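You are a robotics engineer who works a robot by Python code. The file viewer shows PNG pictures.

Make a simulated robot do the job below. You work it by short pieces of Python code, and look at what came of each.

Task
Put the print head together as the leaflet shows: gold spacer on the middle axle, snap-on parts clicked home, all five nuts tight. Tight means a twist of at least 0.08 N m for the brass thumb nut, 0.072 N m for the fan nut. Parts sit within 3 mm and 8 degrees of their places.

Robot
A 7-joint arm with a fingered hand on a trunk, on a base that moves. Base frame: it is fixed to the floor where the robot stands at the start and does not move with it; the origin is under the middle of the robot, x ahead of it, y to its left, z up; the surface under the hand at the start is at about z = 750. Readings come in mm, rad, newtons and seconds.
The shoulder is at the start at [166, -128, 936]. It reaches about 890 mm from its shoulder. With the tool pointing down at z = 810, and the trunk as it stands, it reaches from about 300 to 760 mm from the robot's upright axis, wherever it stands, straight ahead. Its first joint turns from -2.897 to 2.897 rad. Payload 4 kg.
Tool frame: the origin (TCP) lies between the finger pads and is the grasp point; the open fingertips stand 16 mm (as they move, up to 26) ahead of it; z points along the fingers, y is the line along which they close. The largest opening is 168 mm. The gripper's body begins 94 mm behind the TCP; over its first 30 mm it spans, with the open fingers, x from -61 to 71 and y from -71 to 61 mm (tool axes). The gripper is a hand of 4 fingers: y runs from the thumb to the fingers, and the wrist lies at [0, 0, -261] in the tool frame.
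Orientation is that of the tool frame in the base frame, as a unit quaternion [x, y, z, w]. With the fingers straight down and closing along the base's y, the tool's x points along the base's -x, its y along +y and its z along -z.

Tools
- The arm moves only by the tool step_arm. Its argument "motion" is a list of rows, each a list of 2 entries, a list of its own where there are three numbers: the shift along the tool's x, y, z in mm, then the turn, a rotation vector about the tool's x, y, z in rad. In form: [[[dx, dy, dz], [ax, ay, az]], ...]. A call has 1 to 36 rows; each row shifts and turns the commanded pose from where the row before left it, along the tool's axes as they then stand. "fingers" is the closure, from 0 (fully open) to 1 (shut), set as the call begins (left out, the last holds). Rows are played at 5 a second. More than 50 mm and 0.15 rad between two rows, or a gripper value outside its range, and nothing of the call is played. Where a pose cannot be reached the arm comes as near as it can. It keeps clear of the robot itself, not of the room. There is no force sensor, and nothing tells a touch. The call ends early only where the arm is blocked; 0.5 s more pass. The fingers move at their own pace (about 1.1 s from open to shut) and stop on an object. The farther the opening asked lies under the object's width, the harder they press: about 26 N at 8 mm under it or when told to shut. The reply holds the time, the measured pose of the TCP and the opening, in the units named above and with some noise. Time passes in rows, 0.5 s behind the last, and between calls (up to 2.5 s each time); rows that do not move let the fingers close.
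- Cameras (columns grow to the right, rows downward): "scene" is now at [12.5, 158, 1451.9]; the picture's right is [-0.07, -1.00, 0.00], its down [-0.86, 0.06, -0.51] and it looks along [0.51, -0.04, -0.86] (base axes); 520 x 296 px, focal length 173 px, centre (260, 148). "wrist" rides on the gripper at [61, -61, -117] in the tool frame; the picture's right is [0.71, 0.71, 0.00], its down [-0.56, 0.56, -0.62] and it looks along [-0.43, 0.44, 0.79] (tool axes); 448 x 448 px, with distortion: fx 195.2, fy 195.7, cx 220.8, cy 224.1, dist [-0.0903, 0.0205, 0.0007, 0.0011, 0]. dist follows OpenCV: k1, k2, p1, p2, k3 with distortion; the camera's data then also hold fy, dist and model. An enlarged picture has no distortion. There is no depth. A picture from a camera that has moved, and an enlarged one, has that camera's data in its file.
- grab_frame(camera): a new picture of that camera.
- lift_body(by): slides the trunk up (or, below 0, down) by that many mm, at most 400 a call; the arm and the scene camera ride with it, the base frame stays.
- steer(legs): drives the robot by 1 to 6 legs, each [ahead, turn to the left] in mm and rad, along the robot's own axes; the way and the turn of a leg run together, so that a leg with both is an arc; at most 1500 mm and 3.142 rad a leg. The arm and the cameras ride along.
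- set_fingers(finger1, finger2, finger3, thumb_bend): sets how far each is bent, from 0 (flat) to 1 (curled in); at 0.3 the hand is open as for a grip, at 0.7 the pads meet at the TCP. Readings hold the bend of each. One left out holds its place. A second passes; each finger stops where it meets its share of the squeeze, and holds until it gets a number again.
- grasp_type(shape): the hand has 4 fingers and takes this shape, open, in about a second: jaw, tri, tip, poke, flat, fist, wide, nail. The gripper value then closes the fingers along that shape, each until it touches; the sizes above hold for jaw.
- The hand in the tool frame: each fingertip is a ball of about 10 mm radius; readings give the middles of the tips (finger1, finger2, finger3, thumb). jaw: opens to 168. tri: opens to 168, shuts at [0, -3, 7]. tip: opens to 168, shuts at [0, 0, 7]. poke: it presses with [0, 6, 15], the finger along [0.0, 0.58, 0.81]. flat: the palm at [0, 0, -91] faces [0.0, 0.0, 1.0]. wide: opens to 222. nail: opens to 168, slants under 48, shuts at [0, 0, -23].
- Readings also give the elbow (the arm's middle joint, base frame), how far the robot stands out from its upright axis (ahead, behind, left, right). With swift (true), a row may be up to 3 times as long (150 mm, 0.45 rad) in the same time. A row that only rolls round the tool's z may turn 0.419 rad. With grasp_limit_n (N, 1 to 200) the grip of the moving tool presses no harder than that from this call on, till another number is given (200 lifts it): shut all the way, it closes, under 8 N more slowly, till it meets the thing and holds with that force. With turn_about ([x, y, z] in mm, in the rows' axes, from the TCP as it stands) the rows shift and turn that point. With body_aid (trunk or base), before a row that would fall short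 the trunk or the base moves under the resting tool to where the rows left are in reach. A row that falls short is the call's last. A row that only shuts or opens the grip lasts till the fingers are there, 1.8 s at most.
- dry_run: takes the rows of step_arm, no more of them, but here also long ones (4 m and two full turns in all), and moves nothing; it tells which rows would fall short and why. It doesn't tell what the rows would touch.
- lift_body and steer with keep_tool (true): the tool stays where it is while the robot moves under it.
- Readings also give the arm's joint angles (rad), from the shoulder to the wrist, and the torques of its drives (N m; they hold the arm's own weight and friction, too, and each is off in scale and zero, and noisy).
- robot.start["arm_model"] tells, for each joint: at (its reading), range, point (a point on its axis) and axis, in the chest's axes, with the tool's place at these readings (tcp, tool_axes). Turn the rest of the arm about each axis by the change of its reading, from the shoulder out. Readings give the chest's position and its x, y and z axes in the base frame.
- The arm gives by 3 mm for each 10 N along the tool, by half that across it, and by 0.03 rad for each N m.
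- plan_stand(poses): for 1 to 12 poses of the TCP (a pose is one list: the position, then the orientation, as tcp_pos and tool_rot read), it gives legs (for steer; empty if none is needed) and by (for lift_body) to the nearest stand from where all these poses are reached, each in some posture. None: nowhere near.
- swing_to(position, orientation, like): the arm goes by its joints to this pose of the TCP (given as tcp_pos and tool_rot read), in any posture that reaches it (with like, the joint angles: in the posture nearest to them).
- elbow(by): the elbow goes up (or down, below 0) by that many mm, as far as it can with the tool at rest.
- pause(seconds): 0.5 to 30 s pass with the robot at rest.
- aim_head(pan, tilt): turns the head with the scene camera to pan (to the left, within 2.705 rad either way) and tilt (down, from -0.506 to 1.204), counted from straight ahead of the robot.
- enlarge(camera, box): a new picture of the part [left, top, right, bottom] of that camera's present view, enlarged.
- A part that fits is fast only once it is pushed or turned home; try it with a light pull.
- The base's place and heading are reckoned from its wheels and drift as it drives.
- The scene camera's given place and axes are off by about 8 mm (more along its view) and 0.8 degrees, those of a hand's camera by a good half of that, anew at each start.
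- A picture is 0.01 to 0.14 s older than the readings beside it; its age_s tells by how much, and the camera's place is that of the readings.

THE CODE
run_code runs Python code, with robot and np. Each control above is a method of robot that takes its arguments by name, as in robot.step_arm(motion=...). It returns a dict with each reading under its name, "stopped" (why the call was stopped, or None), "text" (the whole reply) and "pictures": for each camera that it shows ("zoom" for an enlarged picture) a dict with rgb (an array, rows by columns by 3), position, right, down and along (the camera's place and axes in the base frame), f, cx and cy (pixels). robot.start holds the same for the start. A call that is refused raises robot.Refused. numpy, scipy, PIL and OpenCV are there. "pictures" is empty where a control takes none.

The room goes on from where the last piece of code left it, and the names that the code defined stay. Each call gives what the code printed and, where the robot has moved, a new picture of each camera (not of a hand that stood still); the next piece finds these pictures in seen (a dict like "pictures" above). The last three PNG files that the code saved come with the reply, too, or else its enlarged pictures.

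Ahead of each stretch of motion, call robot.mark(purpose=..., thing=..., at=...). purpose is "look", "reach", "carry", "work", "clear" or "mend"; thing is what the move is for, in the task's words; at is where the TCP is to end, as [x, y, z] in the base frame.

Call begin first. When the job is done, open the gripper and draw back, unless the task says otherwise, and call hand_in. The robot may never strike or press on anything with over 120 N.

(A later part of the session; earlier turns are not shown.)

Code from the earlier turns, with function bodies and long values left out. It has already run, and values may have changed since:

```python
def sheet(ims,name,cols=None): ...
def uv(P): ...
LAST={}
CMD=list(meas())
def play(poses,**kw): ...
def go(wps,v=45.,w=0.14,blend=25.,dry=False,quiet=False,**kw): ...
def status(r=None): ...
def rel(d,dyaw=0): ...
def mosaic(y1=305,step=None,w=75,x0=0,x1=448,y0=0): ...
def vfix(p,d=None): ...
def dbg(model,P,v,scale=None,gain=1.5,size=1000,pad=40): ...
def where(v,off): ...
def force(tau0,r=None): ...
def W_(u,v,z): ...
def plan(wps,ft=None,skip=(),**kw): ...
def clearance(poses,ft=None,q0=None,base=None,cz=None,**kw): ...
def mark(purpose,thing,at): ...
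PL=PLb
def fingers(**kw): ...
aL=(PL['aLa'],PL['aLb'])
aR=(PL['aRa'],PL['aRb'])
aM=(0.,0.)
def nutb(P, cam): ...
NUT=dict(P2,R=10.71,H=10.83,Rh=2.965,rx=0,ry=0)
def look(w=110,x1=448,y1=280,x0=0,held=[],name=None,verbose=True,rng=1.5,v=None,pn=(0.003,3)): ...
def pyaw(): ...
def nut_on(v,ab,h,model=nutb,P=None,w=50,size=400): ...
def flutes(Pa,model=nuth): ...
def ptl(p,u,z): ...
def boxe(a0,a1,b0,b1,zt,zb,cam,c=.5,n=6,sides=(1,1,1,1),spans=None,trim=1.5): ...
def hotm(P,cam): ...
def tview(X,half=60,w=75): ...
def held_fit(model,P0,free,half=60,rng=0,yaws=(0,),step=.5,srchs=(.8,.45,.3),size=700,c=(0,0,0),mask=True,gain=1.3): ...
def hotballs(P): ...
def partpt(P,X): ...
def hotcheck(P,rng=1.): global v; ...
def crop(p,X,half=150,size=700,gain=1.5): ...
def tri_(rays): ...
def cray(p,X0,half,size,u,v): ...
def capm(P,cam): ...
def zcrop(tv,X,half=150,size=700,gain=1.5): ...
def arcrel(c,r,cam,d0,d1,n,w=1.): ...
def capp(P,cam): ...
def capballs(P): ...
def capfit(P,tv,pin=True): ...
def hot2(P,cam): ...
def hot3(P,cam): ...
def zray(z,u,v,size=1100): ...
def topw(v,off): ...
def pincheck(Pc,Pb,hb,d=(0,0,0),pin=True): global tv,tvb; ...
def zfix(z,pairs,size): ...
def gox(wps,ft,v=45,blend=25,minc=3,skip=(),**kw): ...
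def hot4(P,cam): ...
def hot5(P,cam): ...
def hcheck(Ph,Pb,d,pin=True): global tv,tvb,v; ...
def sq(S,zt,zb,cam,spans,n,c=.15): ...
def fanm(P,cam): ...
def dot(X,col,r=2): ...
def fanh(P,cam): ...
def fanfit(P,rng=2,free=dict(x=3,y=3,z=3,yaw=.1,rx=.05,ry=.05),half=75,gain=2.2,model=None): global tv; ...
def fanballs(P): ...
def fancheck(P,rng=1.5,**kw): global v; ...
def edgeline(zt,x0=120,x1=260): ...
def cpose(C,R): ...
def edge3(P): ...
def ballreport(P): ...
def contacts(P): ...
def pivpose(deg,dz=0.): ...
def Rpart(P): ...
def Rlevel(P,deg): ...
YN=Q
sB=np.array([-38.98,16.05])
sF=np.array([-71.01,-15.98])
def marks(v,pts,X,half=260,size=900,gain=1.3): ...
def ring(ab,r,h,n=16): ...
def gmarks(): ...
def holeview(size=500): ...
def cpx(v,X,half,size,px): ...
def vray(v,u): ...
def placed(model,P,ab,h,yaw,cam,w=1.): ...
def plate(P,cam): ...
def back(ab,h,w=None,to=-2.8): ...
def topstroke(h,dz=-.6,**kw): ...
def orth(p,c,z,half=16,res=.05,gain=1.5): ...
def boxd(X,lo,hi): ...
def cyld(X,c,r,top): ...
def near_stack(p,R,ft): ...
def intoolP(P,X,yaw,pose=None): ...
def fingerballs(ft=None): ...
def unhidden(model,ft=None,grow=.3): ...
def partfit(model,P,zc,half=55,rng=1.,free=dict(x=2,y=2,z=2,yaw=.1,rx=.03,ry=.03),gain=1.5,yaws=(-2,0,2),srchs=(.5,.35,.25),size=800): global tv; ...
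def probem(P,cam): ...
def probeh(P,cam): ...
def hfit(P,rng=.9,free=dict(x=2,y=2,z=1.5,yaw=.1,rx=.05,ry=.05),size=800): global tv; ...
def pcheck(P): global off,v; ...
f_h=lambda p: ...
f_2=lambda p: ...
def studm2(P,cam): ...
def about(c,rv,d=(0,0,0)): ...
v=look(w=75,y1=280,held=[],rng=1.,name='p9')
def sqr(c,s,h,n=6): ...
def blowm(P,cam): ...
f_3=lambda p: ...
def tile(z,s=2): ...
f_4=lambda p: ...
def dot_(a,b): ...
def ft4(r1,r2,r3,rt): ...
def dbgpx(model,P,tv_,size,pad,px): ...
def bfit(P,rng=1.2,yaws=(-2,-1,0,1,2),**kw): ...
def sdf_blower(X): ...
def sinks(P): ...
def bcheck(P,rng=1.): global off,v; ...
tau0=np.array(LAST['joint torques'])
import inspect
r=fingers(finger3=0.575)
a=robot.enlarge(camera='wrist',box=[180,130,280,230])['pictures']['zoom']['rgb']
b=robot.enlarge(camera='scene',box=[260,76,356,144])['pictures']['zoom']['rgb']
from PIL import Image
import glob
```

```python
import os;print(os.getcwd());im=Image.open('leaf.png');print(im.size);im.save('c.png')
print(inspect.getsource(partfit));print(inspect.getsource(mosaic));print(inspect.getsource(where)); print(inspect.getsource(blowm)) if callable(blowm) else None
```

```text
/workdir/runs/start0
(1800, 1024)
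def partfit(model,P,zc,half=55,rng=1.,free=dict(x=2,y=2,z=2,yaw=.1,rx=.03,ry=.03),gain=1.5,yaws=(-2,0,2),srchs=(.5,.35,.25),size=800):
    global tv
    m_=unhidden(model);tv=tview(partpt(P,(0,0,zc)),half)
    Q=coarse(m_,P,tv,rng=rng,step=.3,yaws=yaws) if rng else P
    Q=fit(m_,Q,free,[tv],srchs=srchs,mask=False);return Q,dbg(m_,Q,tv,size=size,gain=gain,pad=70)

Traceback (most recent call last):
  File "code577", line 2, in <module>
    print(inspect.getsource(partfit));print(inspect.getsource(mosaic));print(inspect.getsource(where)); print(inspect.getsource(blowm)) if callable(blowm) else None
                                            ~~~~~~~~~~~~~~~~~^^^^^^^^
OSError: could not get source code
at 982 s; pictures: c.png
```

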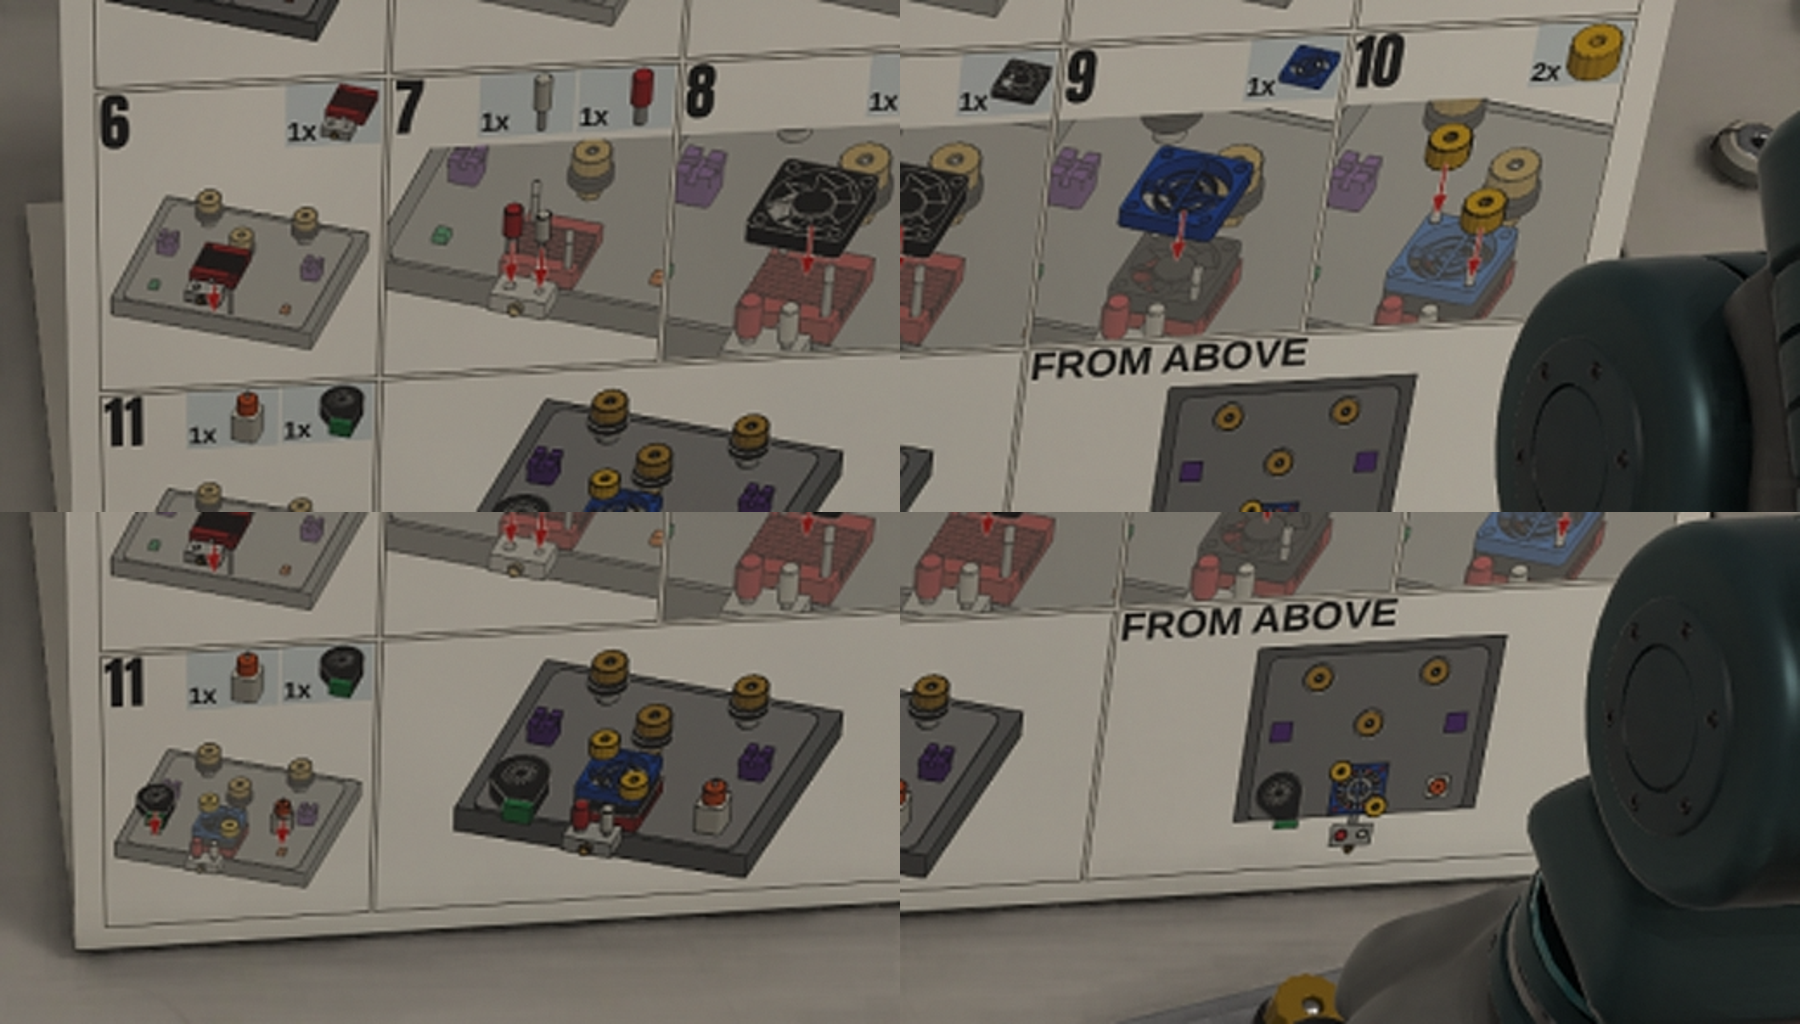

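```python
print(uv(CMD[0]), LAST['elbow'] if 'elbow' in LAST else LAST.keys())
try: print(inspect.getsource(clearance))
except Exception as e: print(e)
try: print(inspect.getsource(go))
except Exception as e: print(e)
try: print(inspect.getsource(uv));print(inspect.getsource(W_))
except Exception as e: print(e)
print(LAST['text'])
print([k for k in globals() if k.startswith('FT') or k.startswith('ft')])
```

```text
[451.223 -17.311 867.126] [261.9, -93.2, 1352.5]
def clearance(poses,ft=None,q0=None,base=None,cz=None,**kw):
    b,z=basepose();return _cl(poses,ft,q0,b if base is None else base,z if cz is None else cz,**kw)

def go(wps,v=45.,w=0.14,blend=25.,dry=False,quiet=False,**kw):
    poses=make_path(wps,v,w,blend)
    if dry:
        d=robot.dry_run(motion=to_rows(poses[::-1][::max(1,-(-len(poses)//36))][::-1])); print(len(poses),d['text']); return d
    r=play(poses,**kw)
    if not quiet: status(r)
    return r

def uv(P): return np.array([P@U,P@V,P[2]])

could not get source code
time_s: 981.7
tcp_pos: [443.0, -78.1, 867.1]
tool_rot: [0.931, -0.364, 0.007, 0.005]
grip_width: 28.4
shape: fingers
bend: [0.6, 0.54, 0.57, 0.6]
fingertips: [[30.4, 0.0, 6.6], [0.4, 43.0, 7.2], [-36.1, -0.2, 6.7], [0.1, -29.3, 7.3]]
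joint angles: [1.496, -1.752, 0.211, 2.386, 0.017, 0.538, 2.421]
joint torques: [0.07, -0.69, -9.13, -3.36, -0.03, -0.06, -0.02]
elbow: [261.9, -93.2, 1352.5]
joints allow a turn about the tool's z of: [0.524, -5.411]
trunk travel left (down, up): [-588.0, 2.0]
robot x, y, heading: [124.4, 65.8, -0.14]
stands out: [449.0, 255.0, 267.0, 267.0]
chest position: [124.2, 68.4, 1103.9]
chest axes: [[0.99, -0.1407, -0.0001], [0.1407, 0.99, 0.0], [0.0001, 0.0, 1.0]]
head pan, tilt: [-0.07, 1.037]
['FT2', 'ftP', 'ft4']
at 982 s; pictures: none, as the robot has not moved
```

```python
ftO=[[94,0,7],[0,94,7],[-94,0,7],[0,-94,7]]
print(type(ft4),ft4)
for d in ([0,0,110],[0,0,90]):
    wps=[rel(d)]
    c,_=plan(wps,ft=np.array(ftO,float))
    go(wps,v=90,dry=True)
```

```text
<class 'function'> <function ft4 at 0x7f8c4106e200>
clear {'ik': (-0.0, 10), 'arm-leaf': (305.6, 0), 'hand-leaf': (142.1, 0), 'wall': (384.6, 0), 'table': (101.9, 0)} q [ 1.5  -1.76 -0.08  2.24  0.02  0.97  2.41]
3 every row is in reach
fingertips at the last pose, as now bent (base frame): [[466.0, -100.0, 969.0], [414.0, -111.0, 969.0], [416.0, -55.0, 968.0], [463.0, -57.0, 969.0]]
clear {'ik': (-0.0, 9), 'arm-leaf': (305.4, 0), 'hand-leaf': (141.9, 0), 'wall': (384.6, 0), 'table': (101.4, 0)} q [ 1.5  -1.76 -0.04  2.28  0.02  0.9   2.41]
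3 every row is in reach
fingertips at the last pose, as now bent (base frame): [[466.0, -100.0, 949.0], [414.0, -111.0, 949.0], [417.0, -55.0, 948.0], [463.0, -57.0, 949.0]]
at 982 s; pictures: scene, wrist
```

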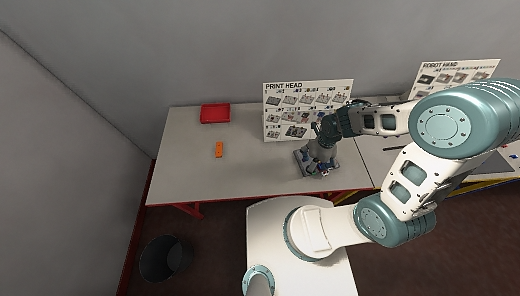

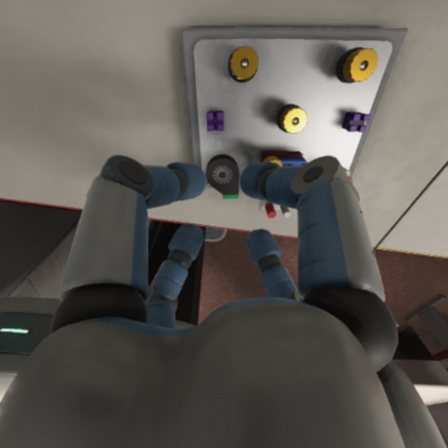

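```python
mark('clear','print head',CMD[0]+[0,0,100])
r=play([rel([0,0,z]) for z in (8,22,40,58,76,90,100)],fingers=0.0)
status();print(r['fingertips'],r.get('shape'))
```

```text
t 983.5 tcp [440.9 -80.3 966.9] err [-3.6 -0.7 -0.2] roterr mrad [-2. -4.  0.] yaw 137.3 w 167.2
   q [1.482, -1.74, -0.08, 2.286, 0.024, 0.929, 2.412] tau [0.01, -0.82, -6.68, -5.0, 0.05, -0.12, 0.02] cz 1103.9 tips [-0.2, 93.3, 6.3] [0.6, -93.4, 7.4]
[[93.9, -0.2, 7.2], [-0.2, 93.3, 6.3], [-92.9, -0.7, 6.7], [0.6, -93.4, 7.4]] jaw
at 984 s; pictures: scene, wrist
```

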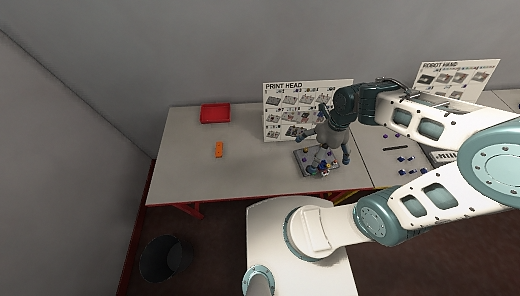

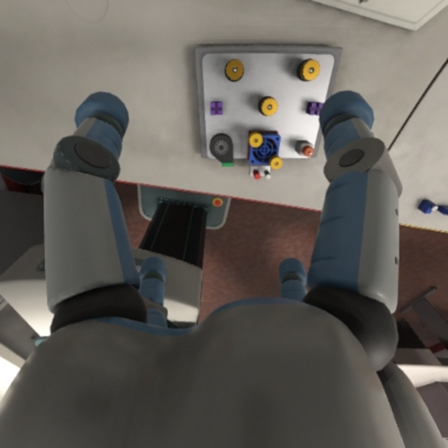

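```python
def big(cam,box,n=2):
    l,t,r_,b=box;w=(r_-l)/n;h=(b-t)/n;ims=[]
    for j in range(n):
        for i in range(n):
            ims.append(Image.fromarray(robot.enlarge(camera=cam,box=[l+i*w,t+j*h,l+(i+1)*w,t+(j+1)*h])['pictures']['zoom']['rgb']))
    return ims
z=robot.enlarge(camera='wrist',box=[190,35,346,191])['pictures']['zoom']['rgb']
Image.fromarray(z).resize((1000,1000),Image.LANCZOS).save('a.png')
z=robot.enlarge(camera='wrist',box=[205,115,320,190])['pictures']['zoom']['rgb']
im=Image.fromarray(z);im.resize((im.width*3,im.height*3),Image.LANCZOS).save('b.png')
z=robot.enlarge(camera='scene',box=[180,70,400,195])['pictures']['zoom']['rgb']
im=Image.fromarray(z);im=im.resize((im.width*2,im.height*2),Image.LANCZOS)
s=Image.fromarray(robot.start['pictures']['scene']['rgb']).resize((1040,592),Image.LANCZOS)
sheet([im,s],'c.png',cols=1)
```

```text
at 984 s; pictures: a.png, b.png, c.png
```

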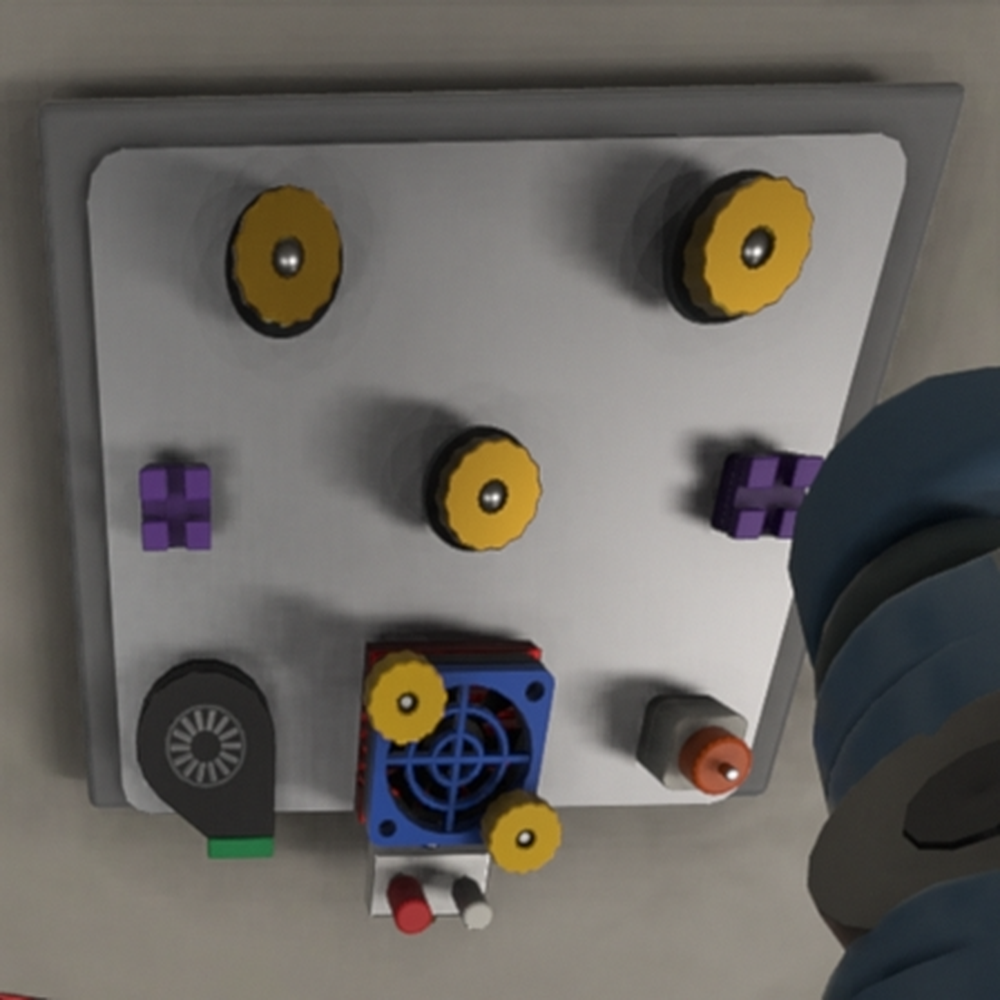

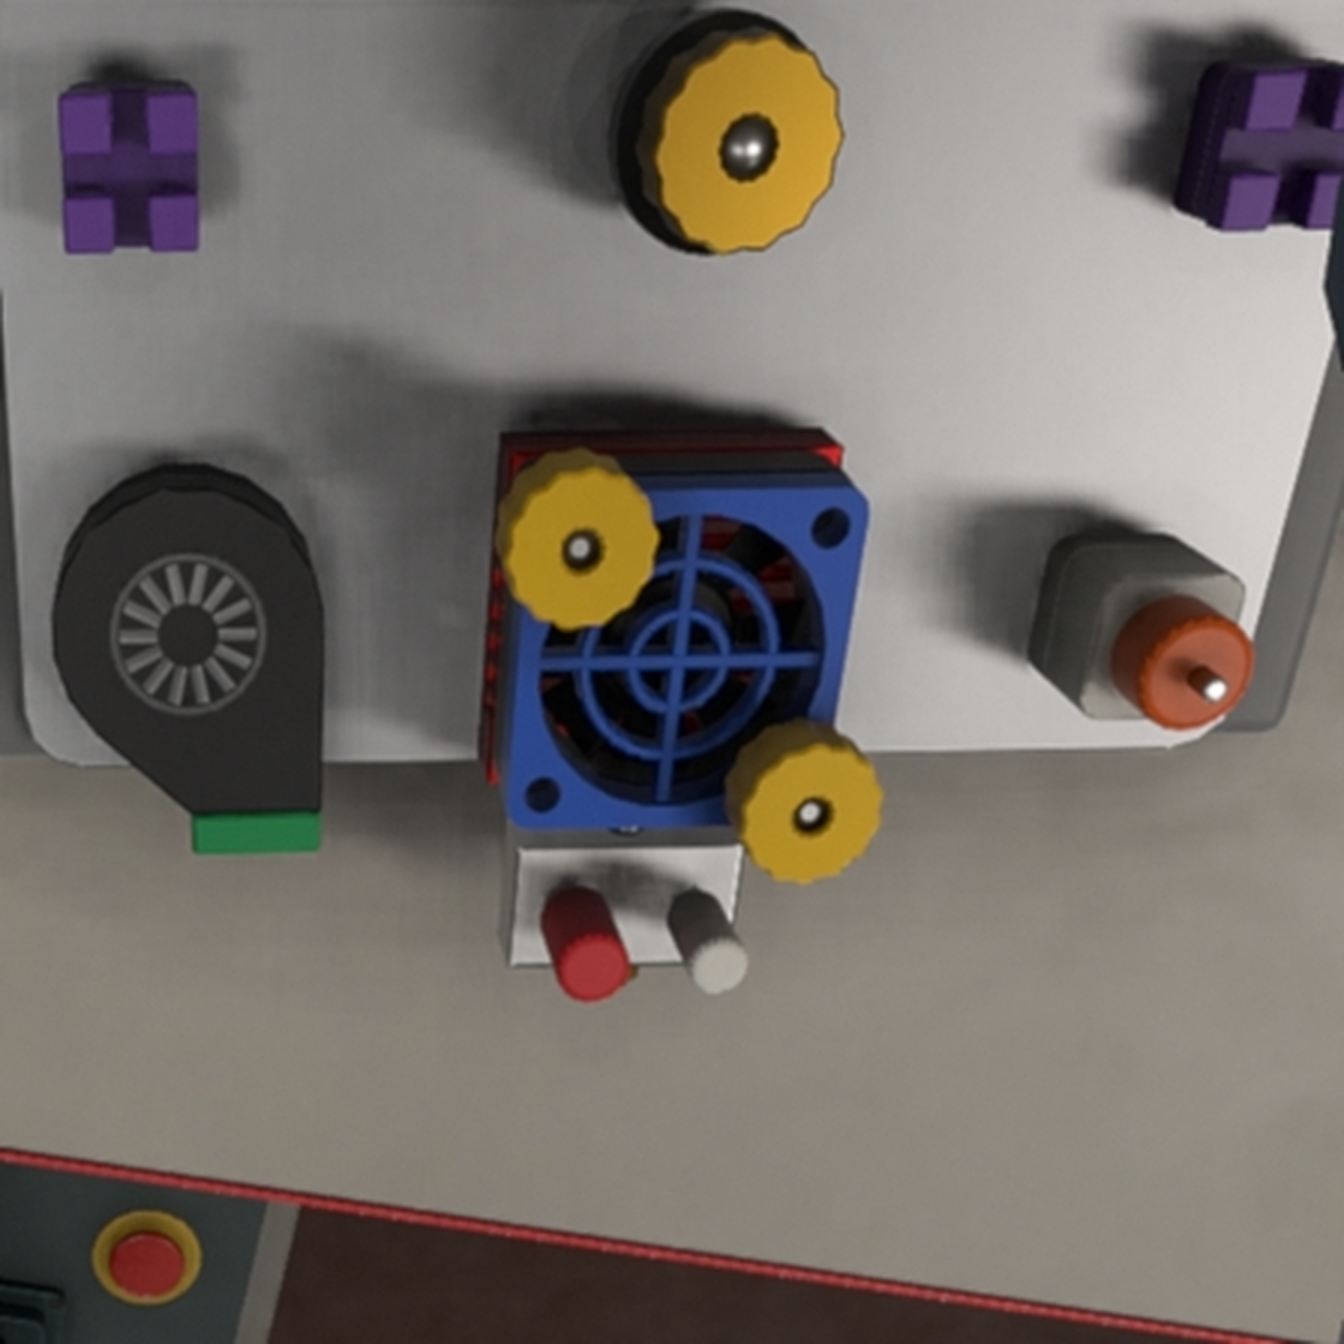

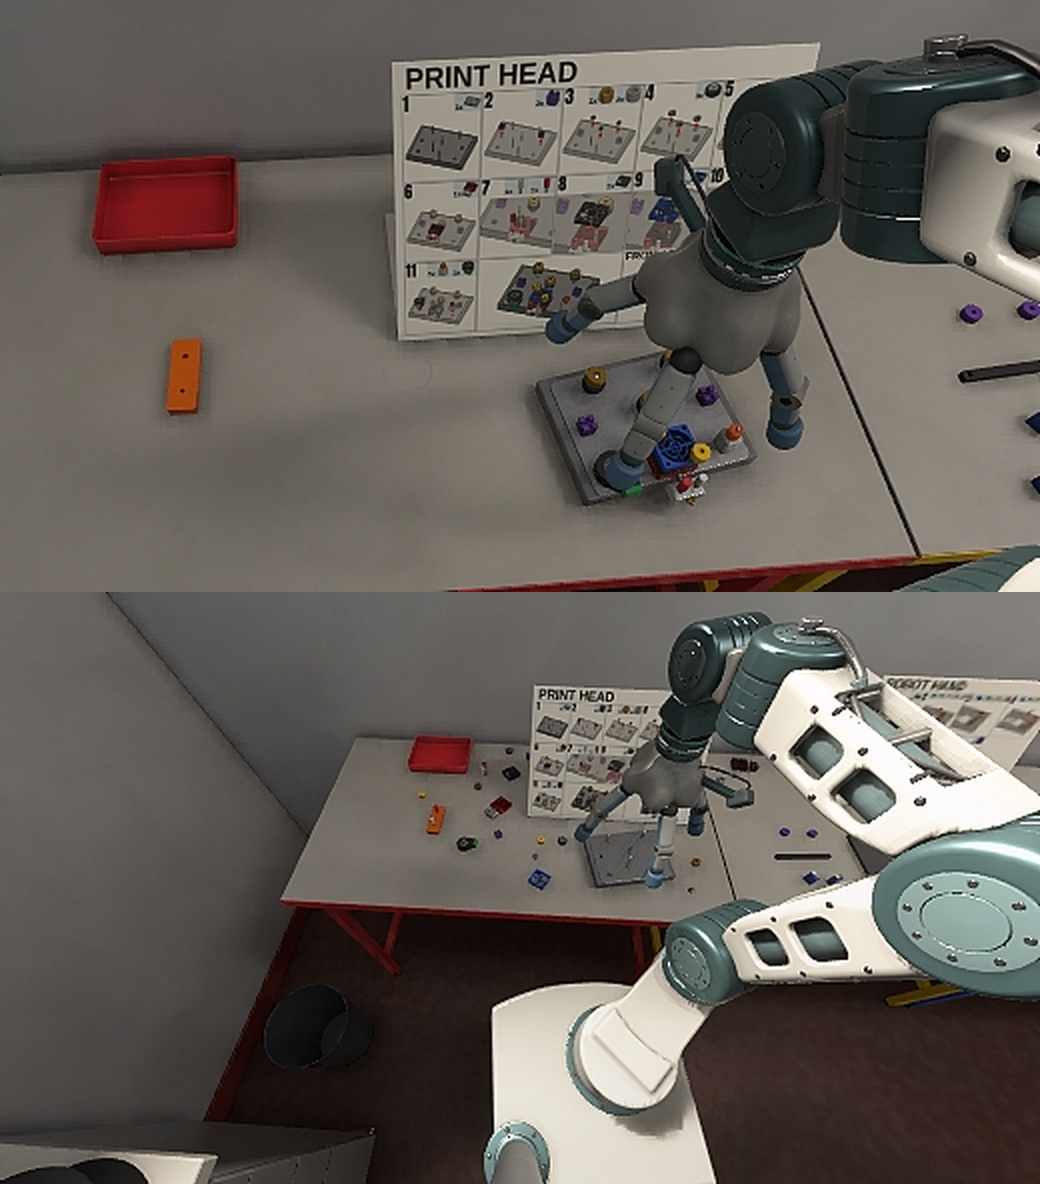

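```python
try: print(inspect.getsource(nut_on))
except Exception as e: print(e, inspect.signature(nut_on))
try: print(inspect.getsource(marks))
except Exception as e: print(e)
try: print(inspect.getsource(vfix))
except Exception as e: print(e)
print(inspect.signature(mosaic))
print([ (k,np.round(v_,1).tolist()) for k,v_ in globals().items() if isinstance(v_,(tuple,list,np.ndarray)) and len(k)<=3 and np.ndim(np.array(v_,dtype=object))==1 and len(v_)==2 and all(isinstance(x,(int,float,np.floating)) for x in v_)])
v=look(w=75,x0=185,x1=350,y1=200,rng=2.5)
dbg(plate,PL,v,size=1200).save('a.png')
```

```text
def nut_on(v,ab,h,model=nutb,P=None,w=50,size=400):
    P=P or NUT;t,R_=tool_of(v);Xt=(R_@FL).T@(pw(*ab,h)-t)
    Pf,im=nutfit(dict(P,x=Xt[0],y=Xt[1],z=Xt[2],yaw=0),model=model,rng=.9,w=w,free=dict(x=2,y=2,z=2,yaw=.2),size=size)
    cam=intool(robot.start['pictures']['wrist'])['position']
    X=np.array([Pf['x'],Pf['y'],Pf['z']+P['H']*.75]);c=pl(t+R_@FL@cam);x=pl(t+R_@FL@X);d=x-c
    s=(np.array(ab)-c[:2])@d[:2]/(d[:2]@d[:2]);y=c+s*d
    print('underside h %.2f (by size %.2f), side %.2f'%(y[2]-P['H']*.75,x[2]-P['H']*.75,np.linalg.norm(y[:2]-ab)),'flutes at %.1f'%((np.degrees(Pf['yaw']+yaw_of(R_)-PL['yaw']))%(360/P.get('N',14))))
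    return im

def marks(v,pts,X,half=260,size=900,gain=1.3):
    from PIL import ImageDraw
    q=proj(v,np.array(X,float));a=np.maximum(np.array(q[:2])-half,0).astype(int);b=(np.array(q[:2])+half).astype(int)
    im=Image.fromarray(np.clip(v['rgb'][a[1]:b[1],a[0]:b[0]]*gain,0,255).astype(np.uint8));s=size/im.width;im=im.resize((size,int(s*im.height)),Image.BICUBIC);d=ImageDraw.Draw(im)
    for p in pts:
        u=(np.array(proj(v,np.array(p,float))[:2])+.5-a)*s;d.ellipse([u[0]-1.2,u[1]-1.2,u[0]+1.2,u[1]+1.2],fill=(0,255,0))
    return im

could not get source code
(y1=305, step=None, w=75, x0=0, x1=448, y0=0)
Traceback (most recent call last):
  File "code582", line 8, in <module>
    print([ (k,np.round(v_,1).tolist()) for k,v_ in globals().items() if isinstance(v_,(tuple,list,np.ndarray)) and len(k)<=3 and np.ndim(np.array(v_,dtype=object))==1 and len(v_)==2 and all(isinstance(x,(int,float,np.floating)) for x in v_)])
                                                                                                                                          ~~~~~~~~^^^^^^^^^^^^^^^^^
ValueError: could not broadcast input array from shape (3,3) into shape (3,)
at 984 s; pictures: none, as the robot has not moved
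```

```python
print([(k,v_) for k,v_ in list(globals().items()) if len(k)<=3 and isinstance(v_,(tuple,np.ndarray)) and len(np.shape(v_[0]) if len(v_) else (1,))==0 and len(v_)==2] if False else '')
for k,v_ in list(globals().items()):
    try:
        if len(k)<=3 and len(v_)==2 and np.array(v_,float).shape==(2,): print(k,np.round(v_,1),end='; ')
    except Exception: pass
print()
v=look(w=75,x0=185,x1=350,y1=200,rng=2.5)
ims=[]
for ab in (sB,sF):
    ims.append(nut_on(v,ab,30.1,model=nutb,P=YN))
sheet([dbg(plate,PL,v,size=1000)]+ims,'a.png',cols=3) if False else None
dbg(plate,PL,v,size=1000).save('a.png');sheet(ims,'b.png')
```

```text
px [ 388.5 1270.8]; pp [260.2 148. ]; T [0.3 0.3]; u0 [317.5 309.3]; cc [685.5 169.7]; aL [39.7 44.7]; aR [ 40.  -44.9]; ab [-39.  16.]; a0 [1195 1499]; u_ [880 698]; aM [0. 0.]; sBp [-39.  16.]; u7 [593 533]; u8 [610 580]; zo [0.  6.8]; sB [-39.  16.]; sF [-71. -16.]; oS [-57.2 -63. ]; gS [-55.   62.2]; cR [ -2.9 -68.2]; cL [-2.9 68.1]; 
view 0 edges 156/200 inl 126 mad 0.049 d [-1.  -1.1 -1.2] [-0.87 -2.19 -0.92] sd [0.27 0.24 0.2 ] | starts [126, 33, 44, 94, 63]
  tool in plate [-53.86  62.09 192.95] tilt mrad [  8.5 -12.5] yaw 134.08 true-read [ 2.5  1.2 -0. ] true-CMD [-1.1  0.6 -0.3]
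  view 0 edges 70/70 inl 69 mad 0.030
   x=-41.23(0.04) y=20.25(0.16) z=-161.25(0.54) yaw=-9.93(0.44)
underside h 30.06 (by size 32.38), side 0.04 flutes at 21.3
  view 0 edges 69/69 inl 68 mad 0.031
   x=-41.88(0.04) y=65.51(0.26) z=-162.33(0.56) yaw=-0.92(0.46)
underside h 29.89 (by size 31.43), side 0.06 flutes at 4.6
at 984 s; pictures: a.png, b.png
```

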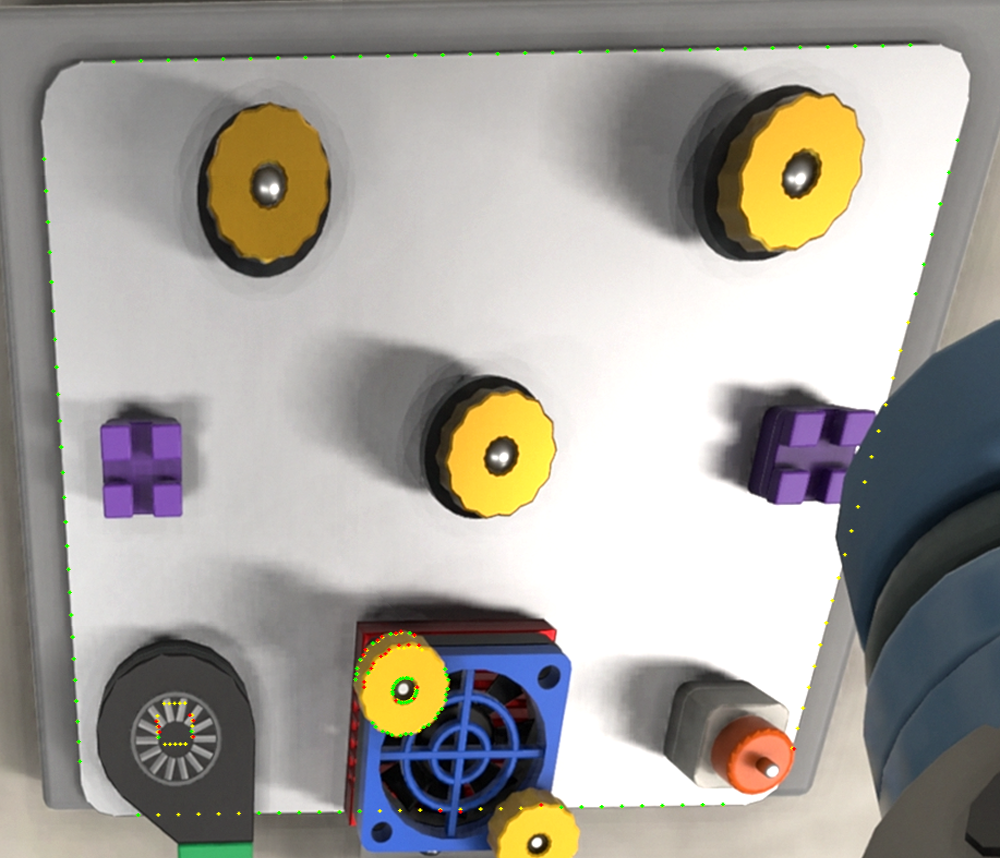

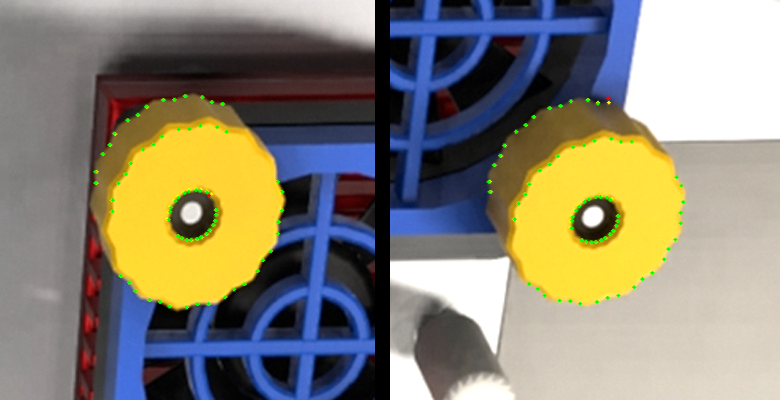

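```python
print(NUT)
ims=[]
for ab in (aL,aR,aM):
    try: ims.append(nut_on(v,ab,31.5-NUT['H']))
    except Exception as e: print('fit failed',e)
sheet(ims,'a.png')
z=robot.enlarge(camera='scene',box=[330,70,420,190])['pictures']['zoom']['rgb']
Image.fromarray(z).resize((z.shape[1]*2,z.shape[0]*2),Image.LANCZOS).save('b.png')
z=robot.enlarge(camera='scene',box=[285,135,355,190])['pictures']['zoom']['rgb']
Image.fromarray(z).resize((z.shape[1]*2,z.shape[0]*2),Image.LANCZOS).save('c.png')
```

```text
{'R': 10.71, 'A': np.float64(0.7833097663909782), 'c': np.float64(0.4695546908990283), 'Rh': 2.965, 'rx': 0, 'ry': 0, 'x': np.float64(-0.8865762779313271), 'y': np.float64(1.0640651988139824), 'z': np.float64(-37.56135412568015), 'yaw': np.float64(0.03402352923053648), 'H': 10.83}
  view 0 edges 60/69 inl 56 mad 0.046
   x=-75.09(0.04) y=-56.09(0.03) z=-173.39(0.57) yaw=-4.43(0.36)
underside h 18.05 (by size 20.55), side 0.53 flutes at 1.1
  view 0 edges 63/69 inl 63 mad 0.044
   x=-139.70(0.15) y=6.53(0.12) z=-174.56(0.51) yaw=6.12(0.33)
underside h 20.36 (by size 20.50), side 0.05 flutes at 11.6
  view 0 edges 57/69 inl 57 mad 0.025
   x=-79.54(0.05) y=3.89(0.11) z=-173.09(0.50) yaw=12.22(0.32)
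underside h 20.22 (by size 21.07), side 0.02 flutes at 17.7
at 984 s; pictures: a.png, b.png, c.png
```

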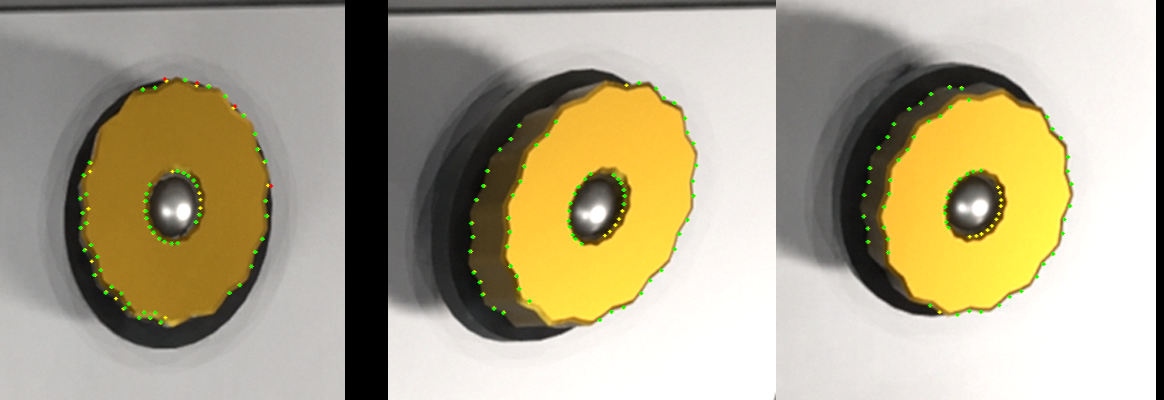

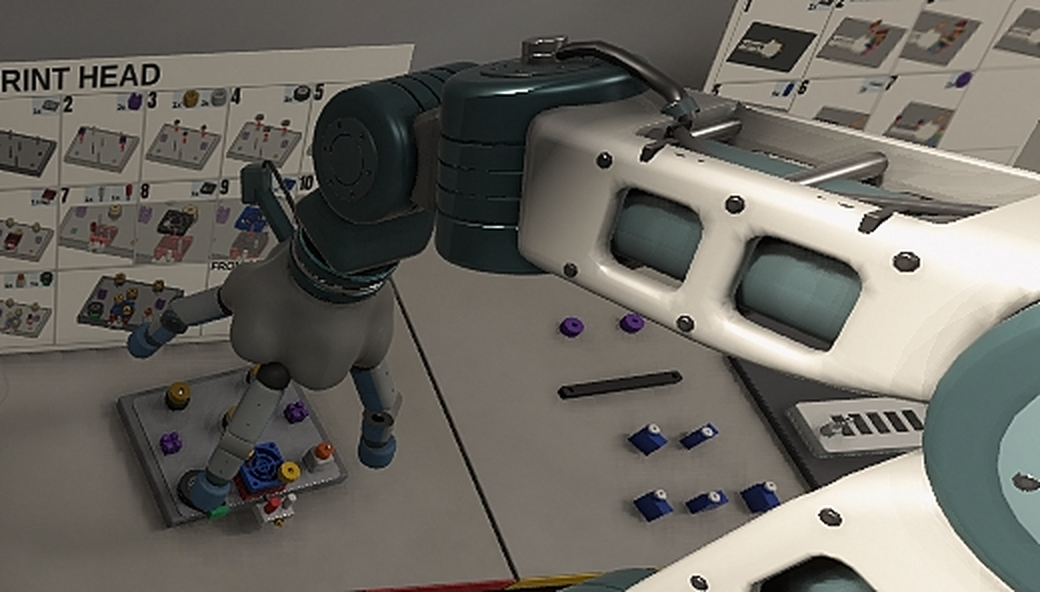

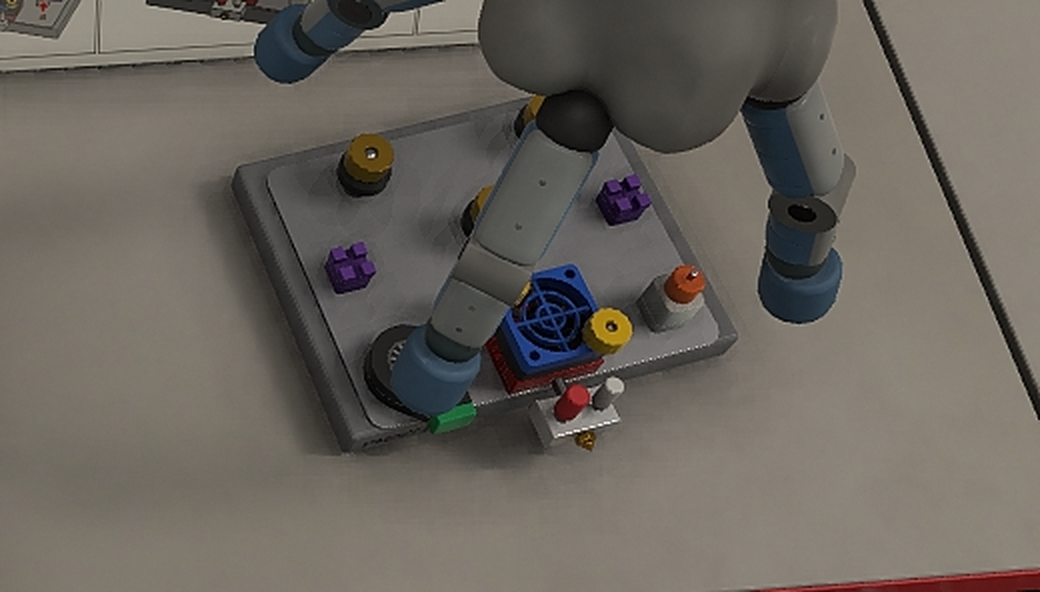

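Request:
hand_in()

```text
Handed in.
```

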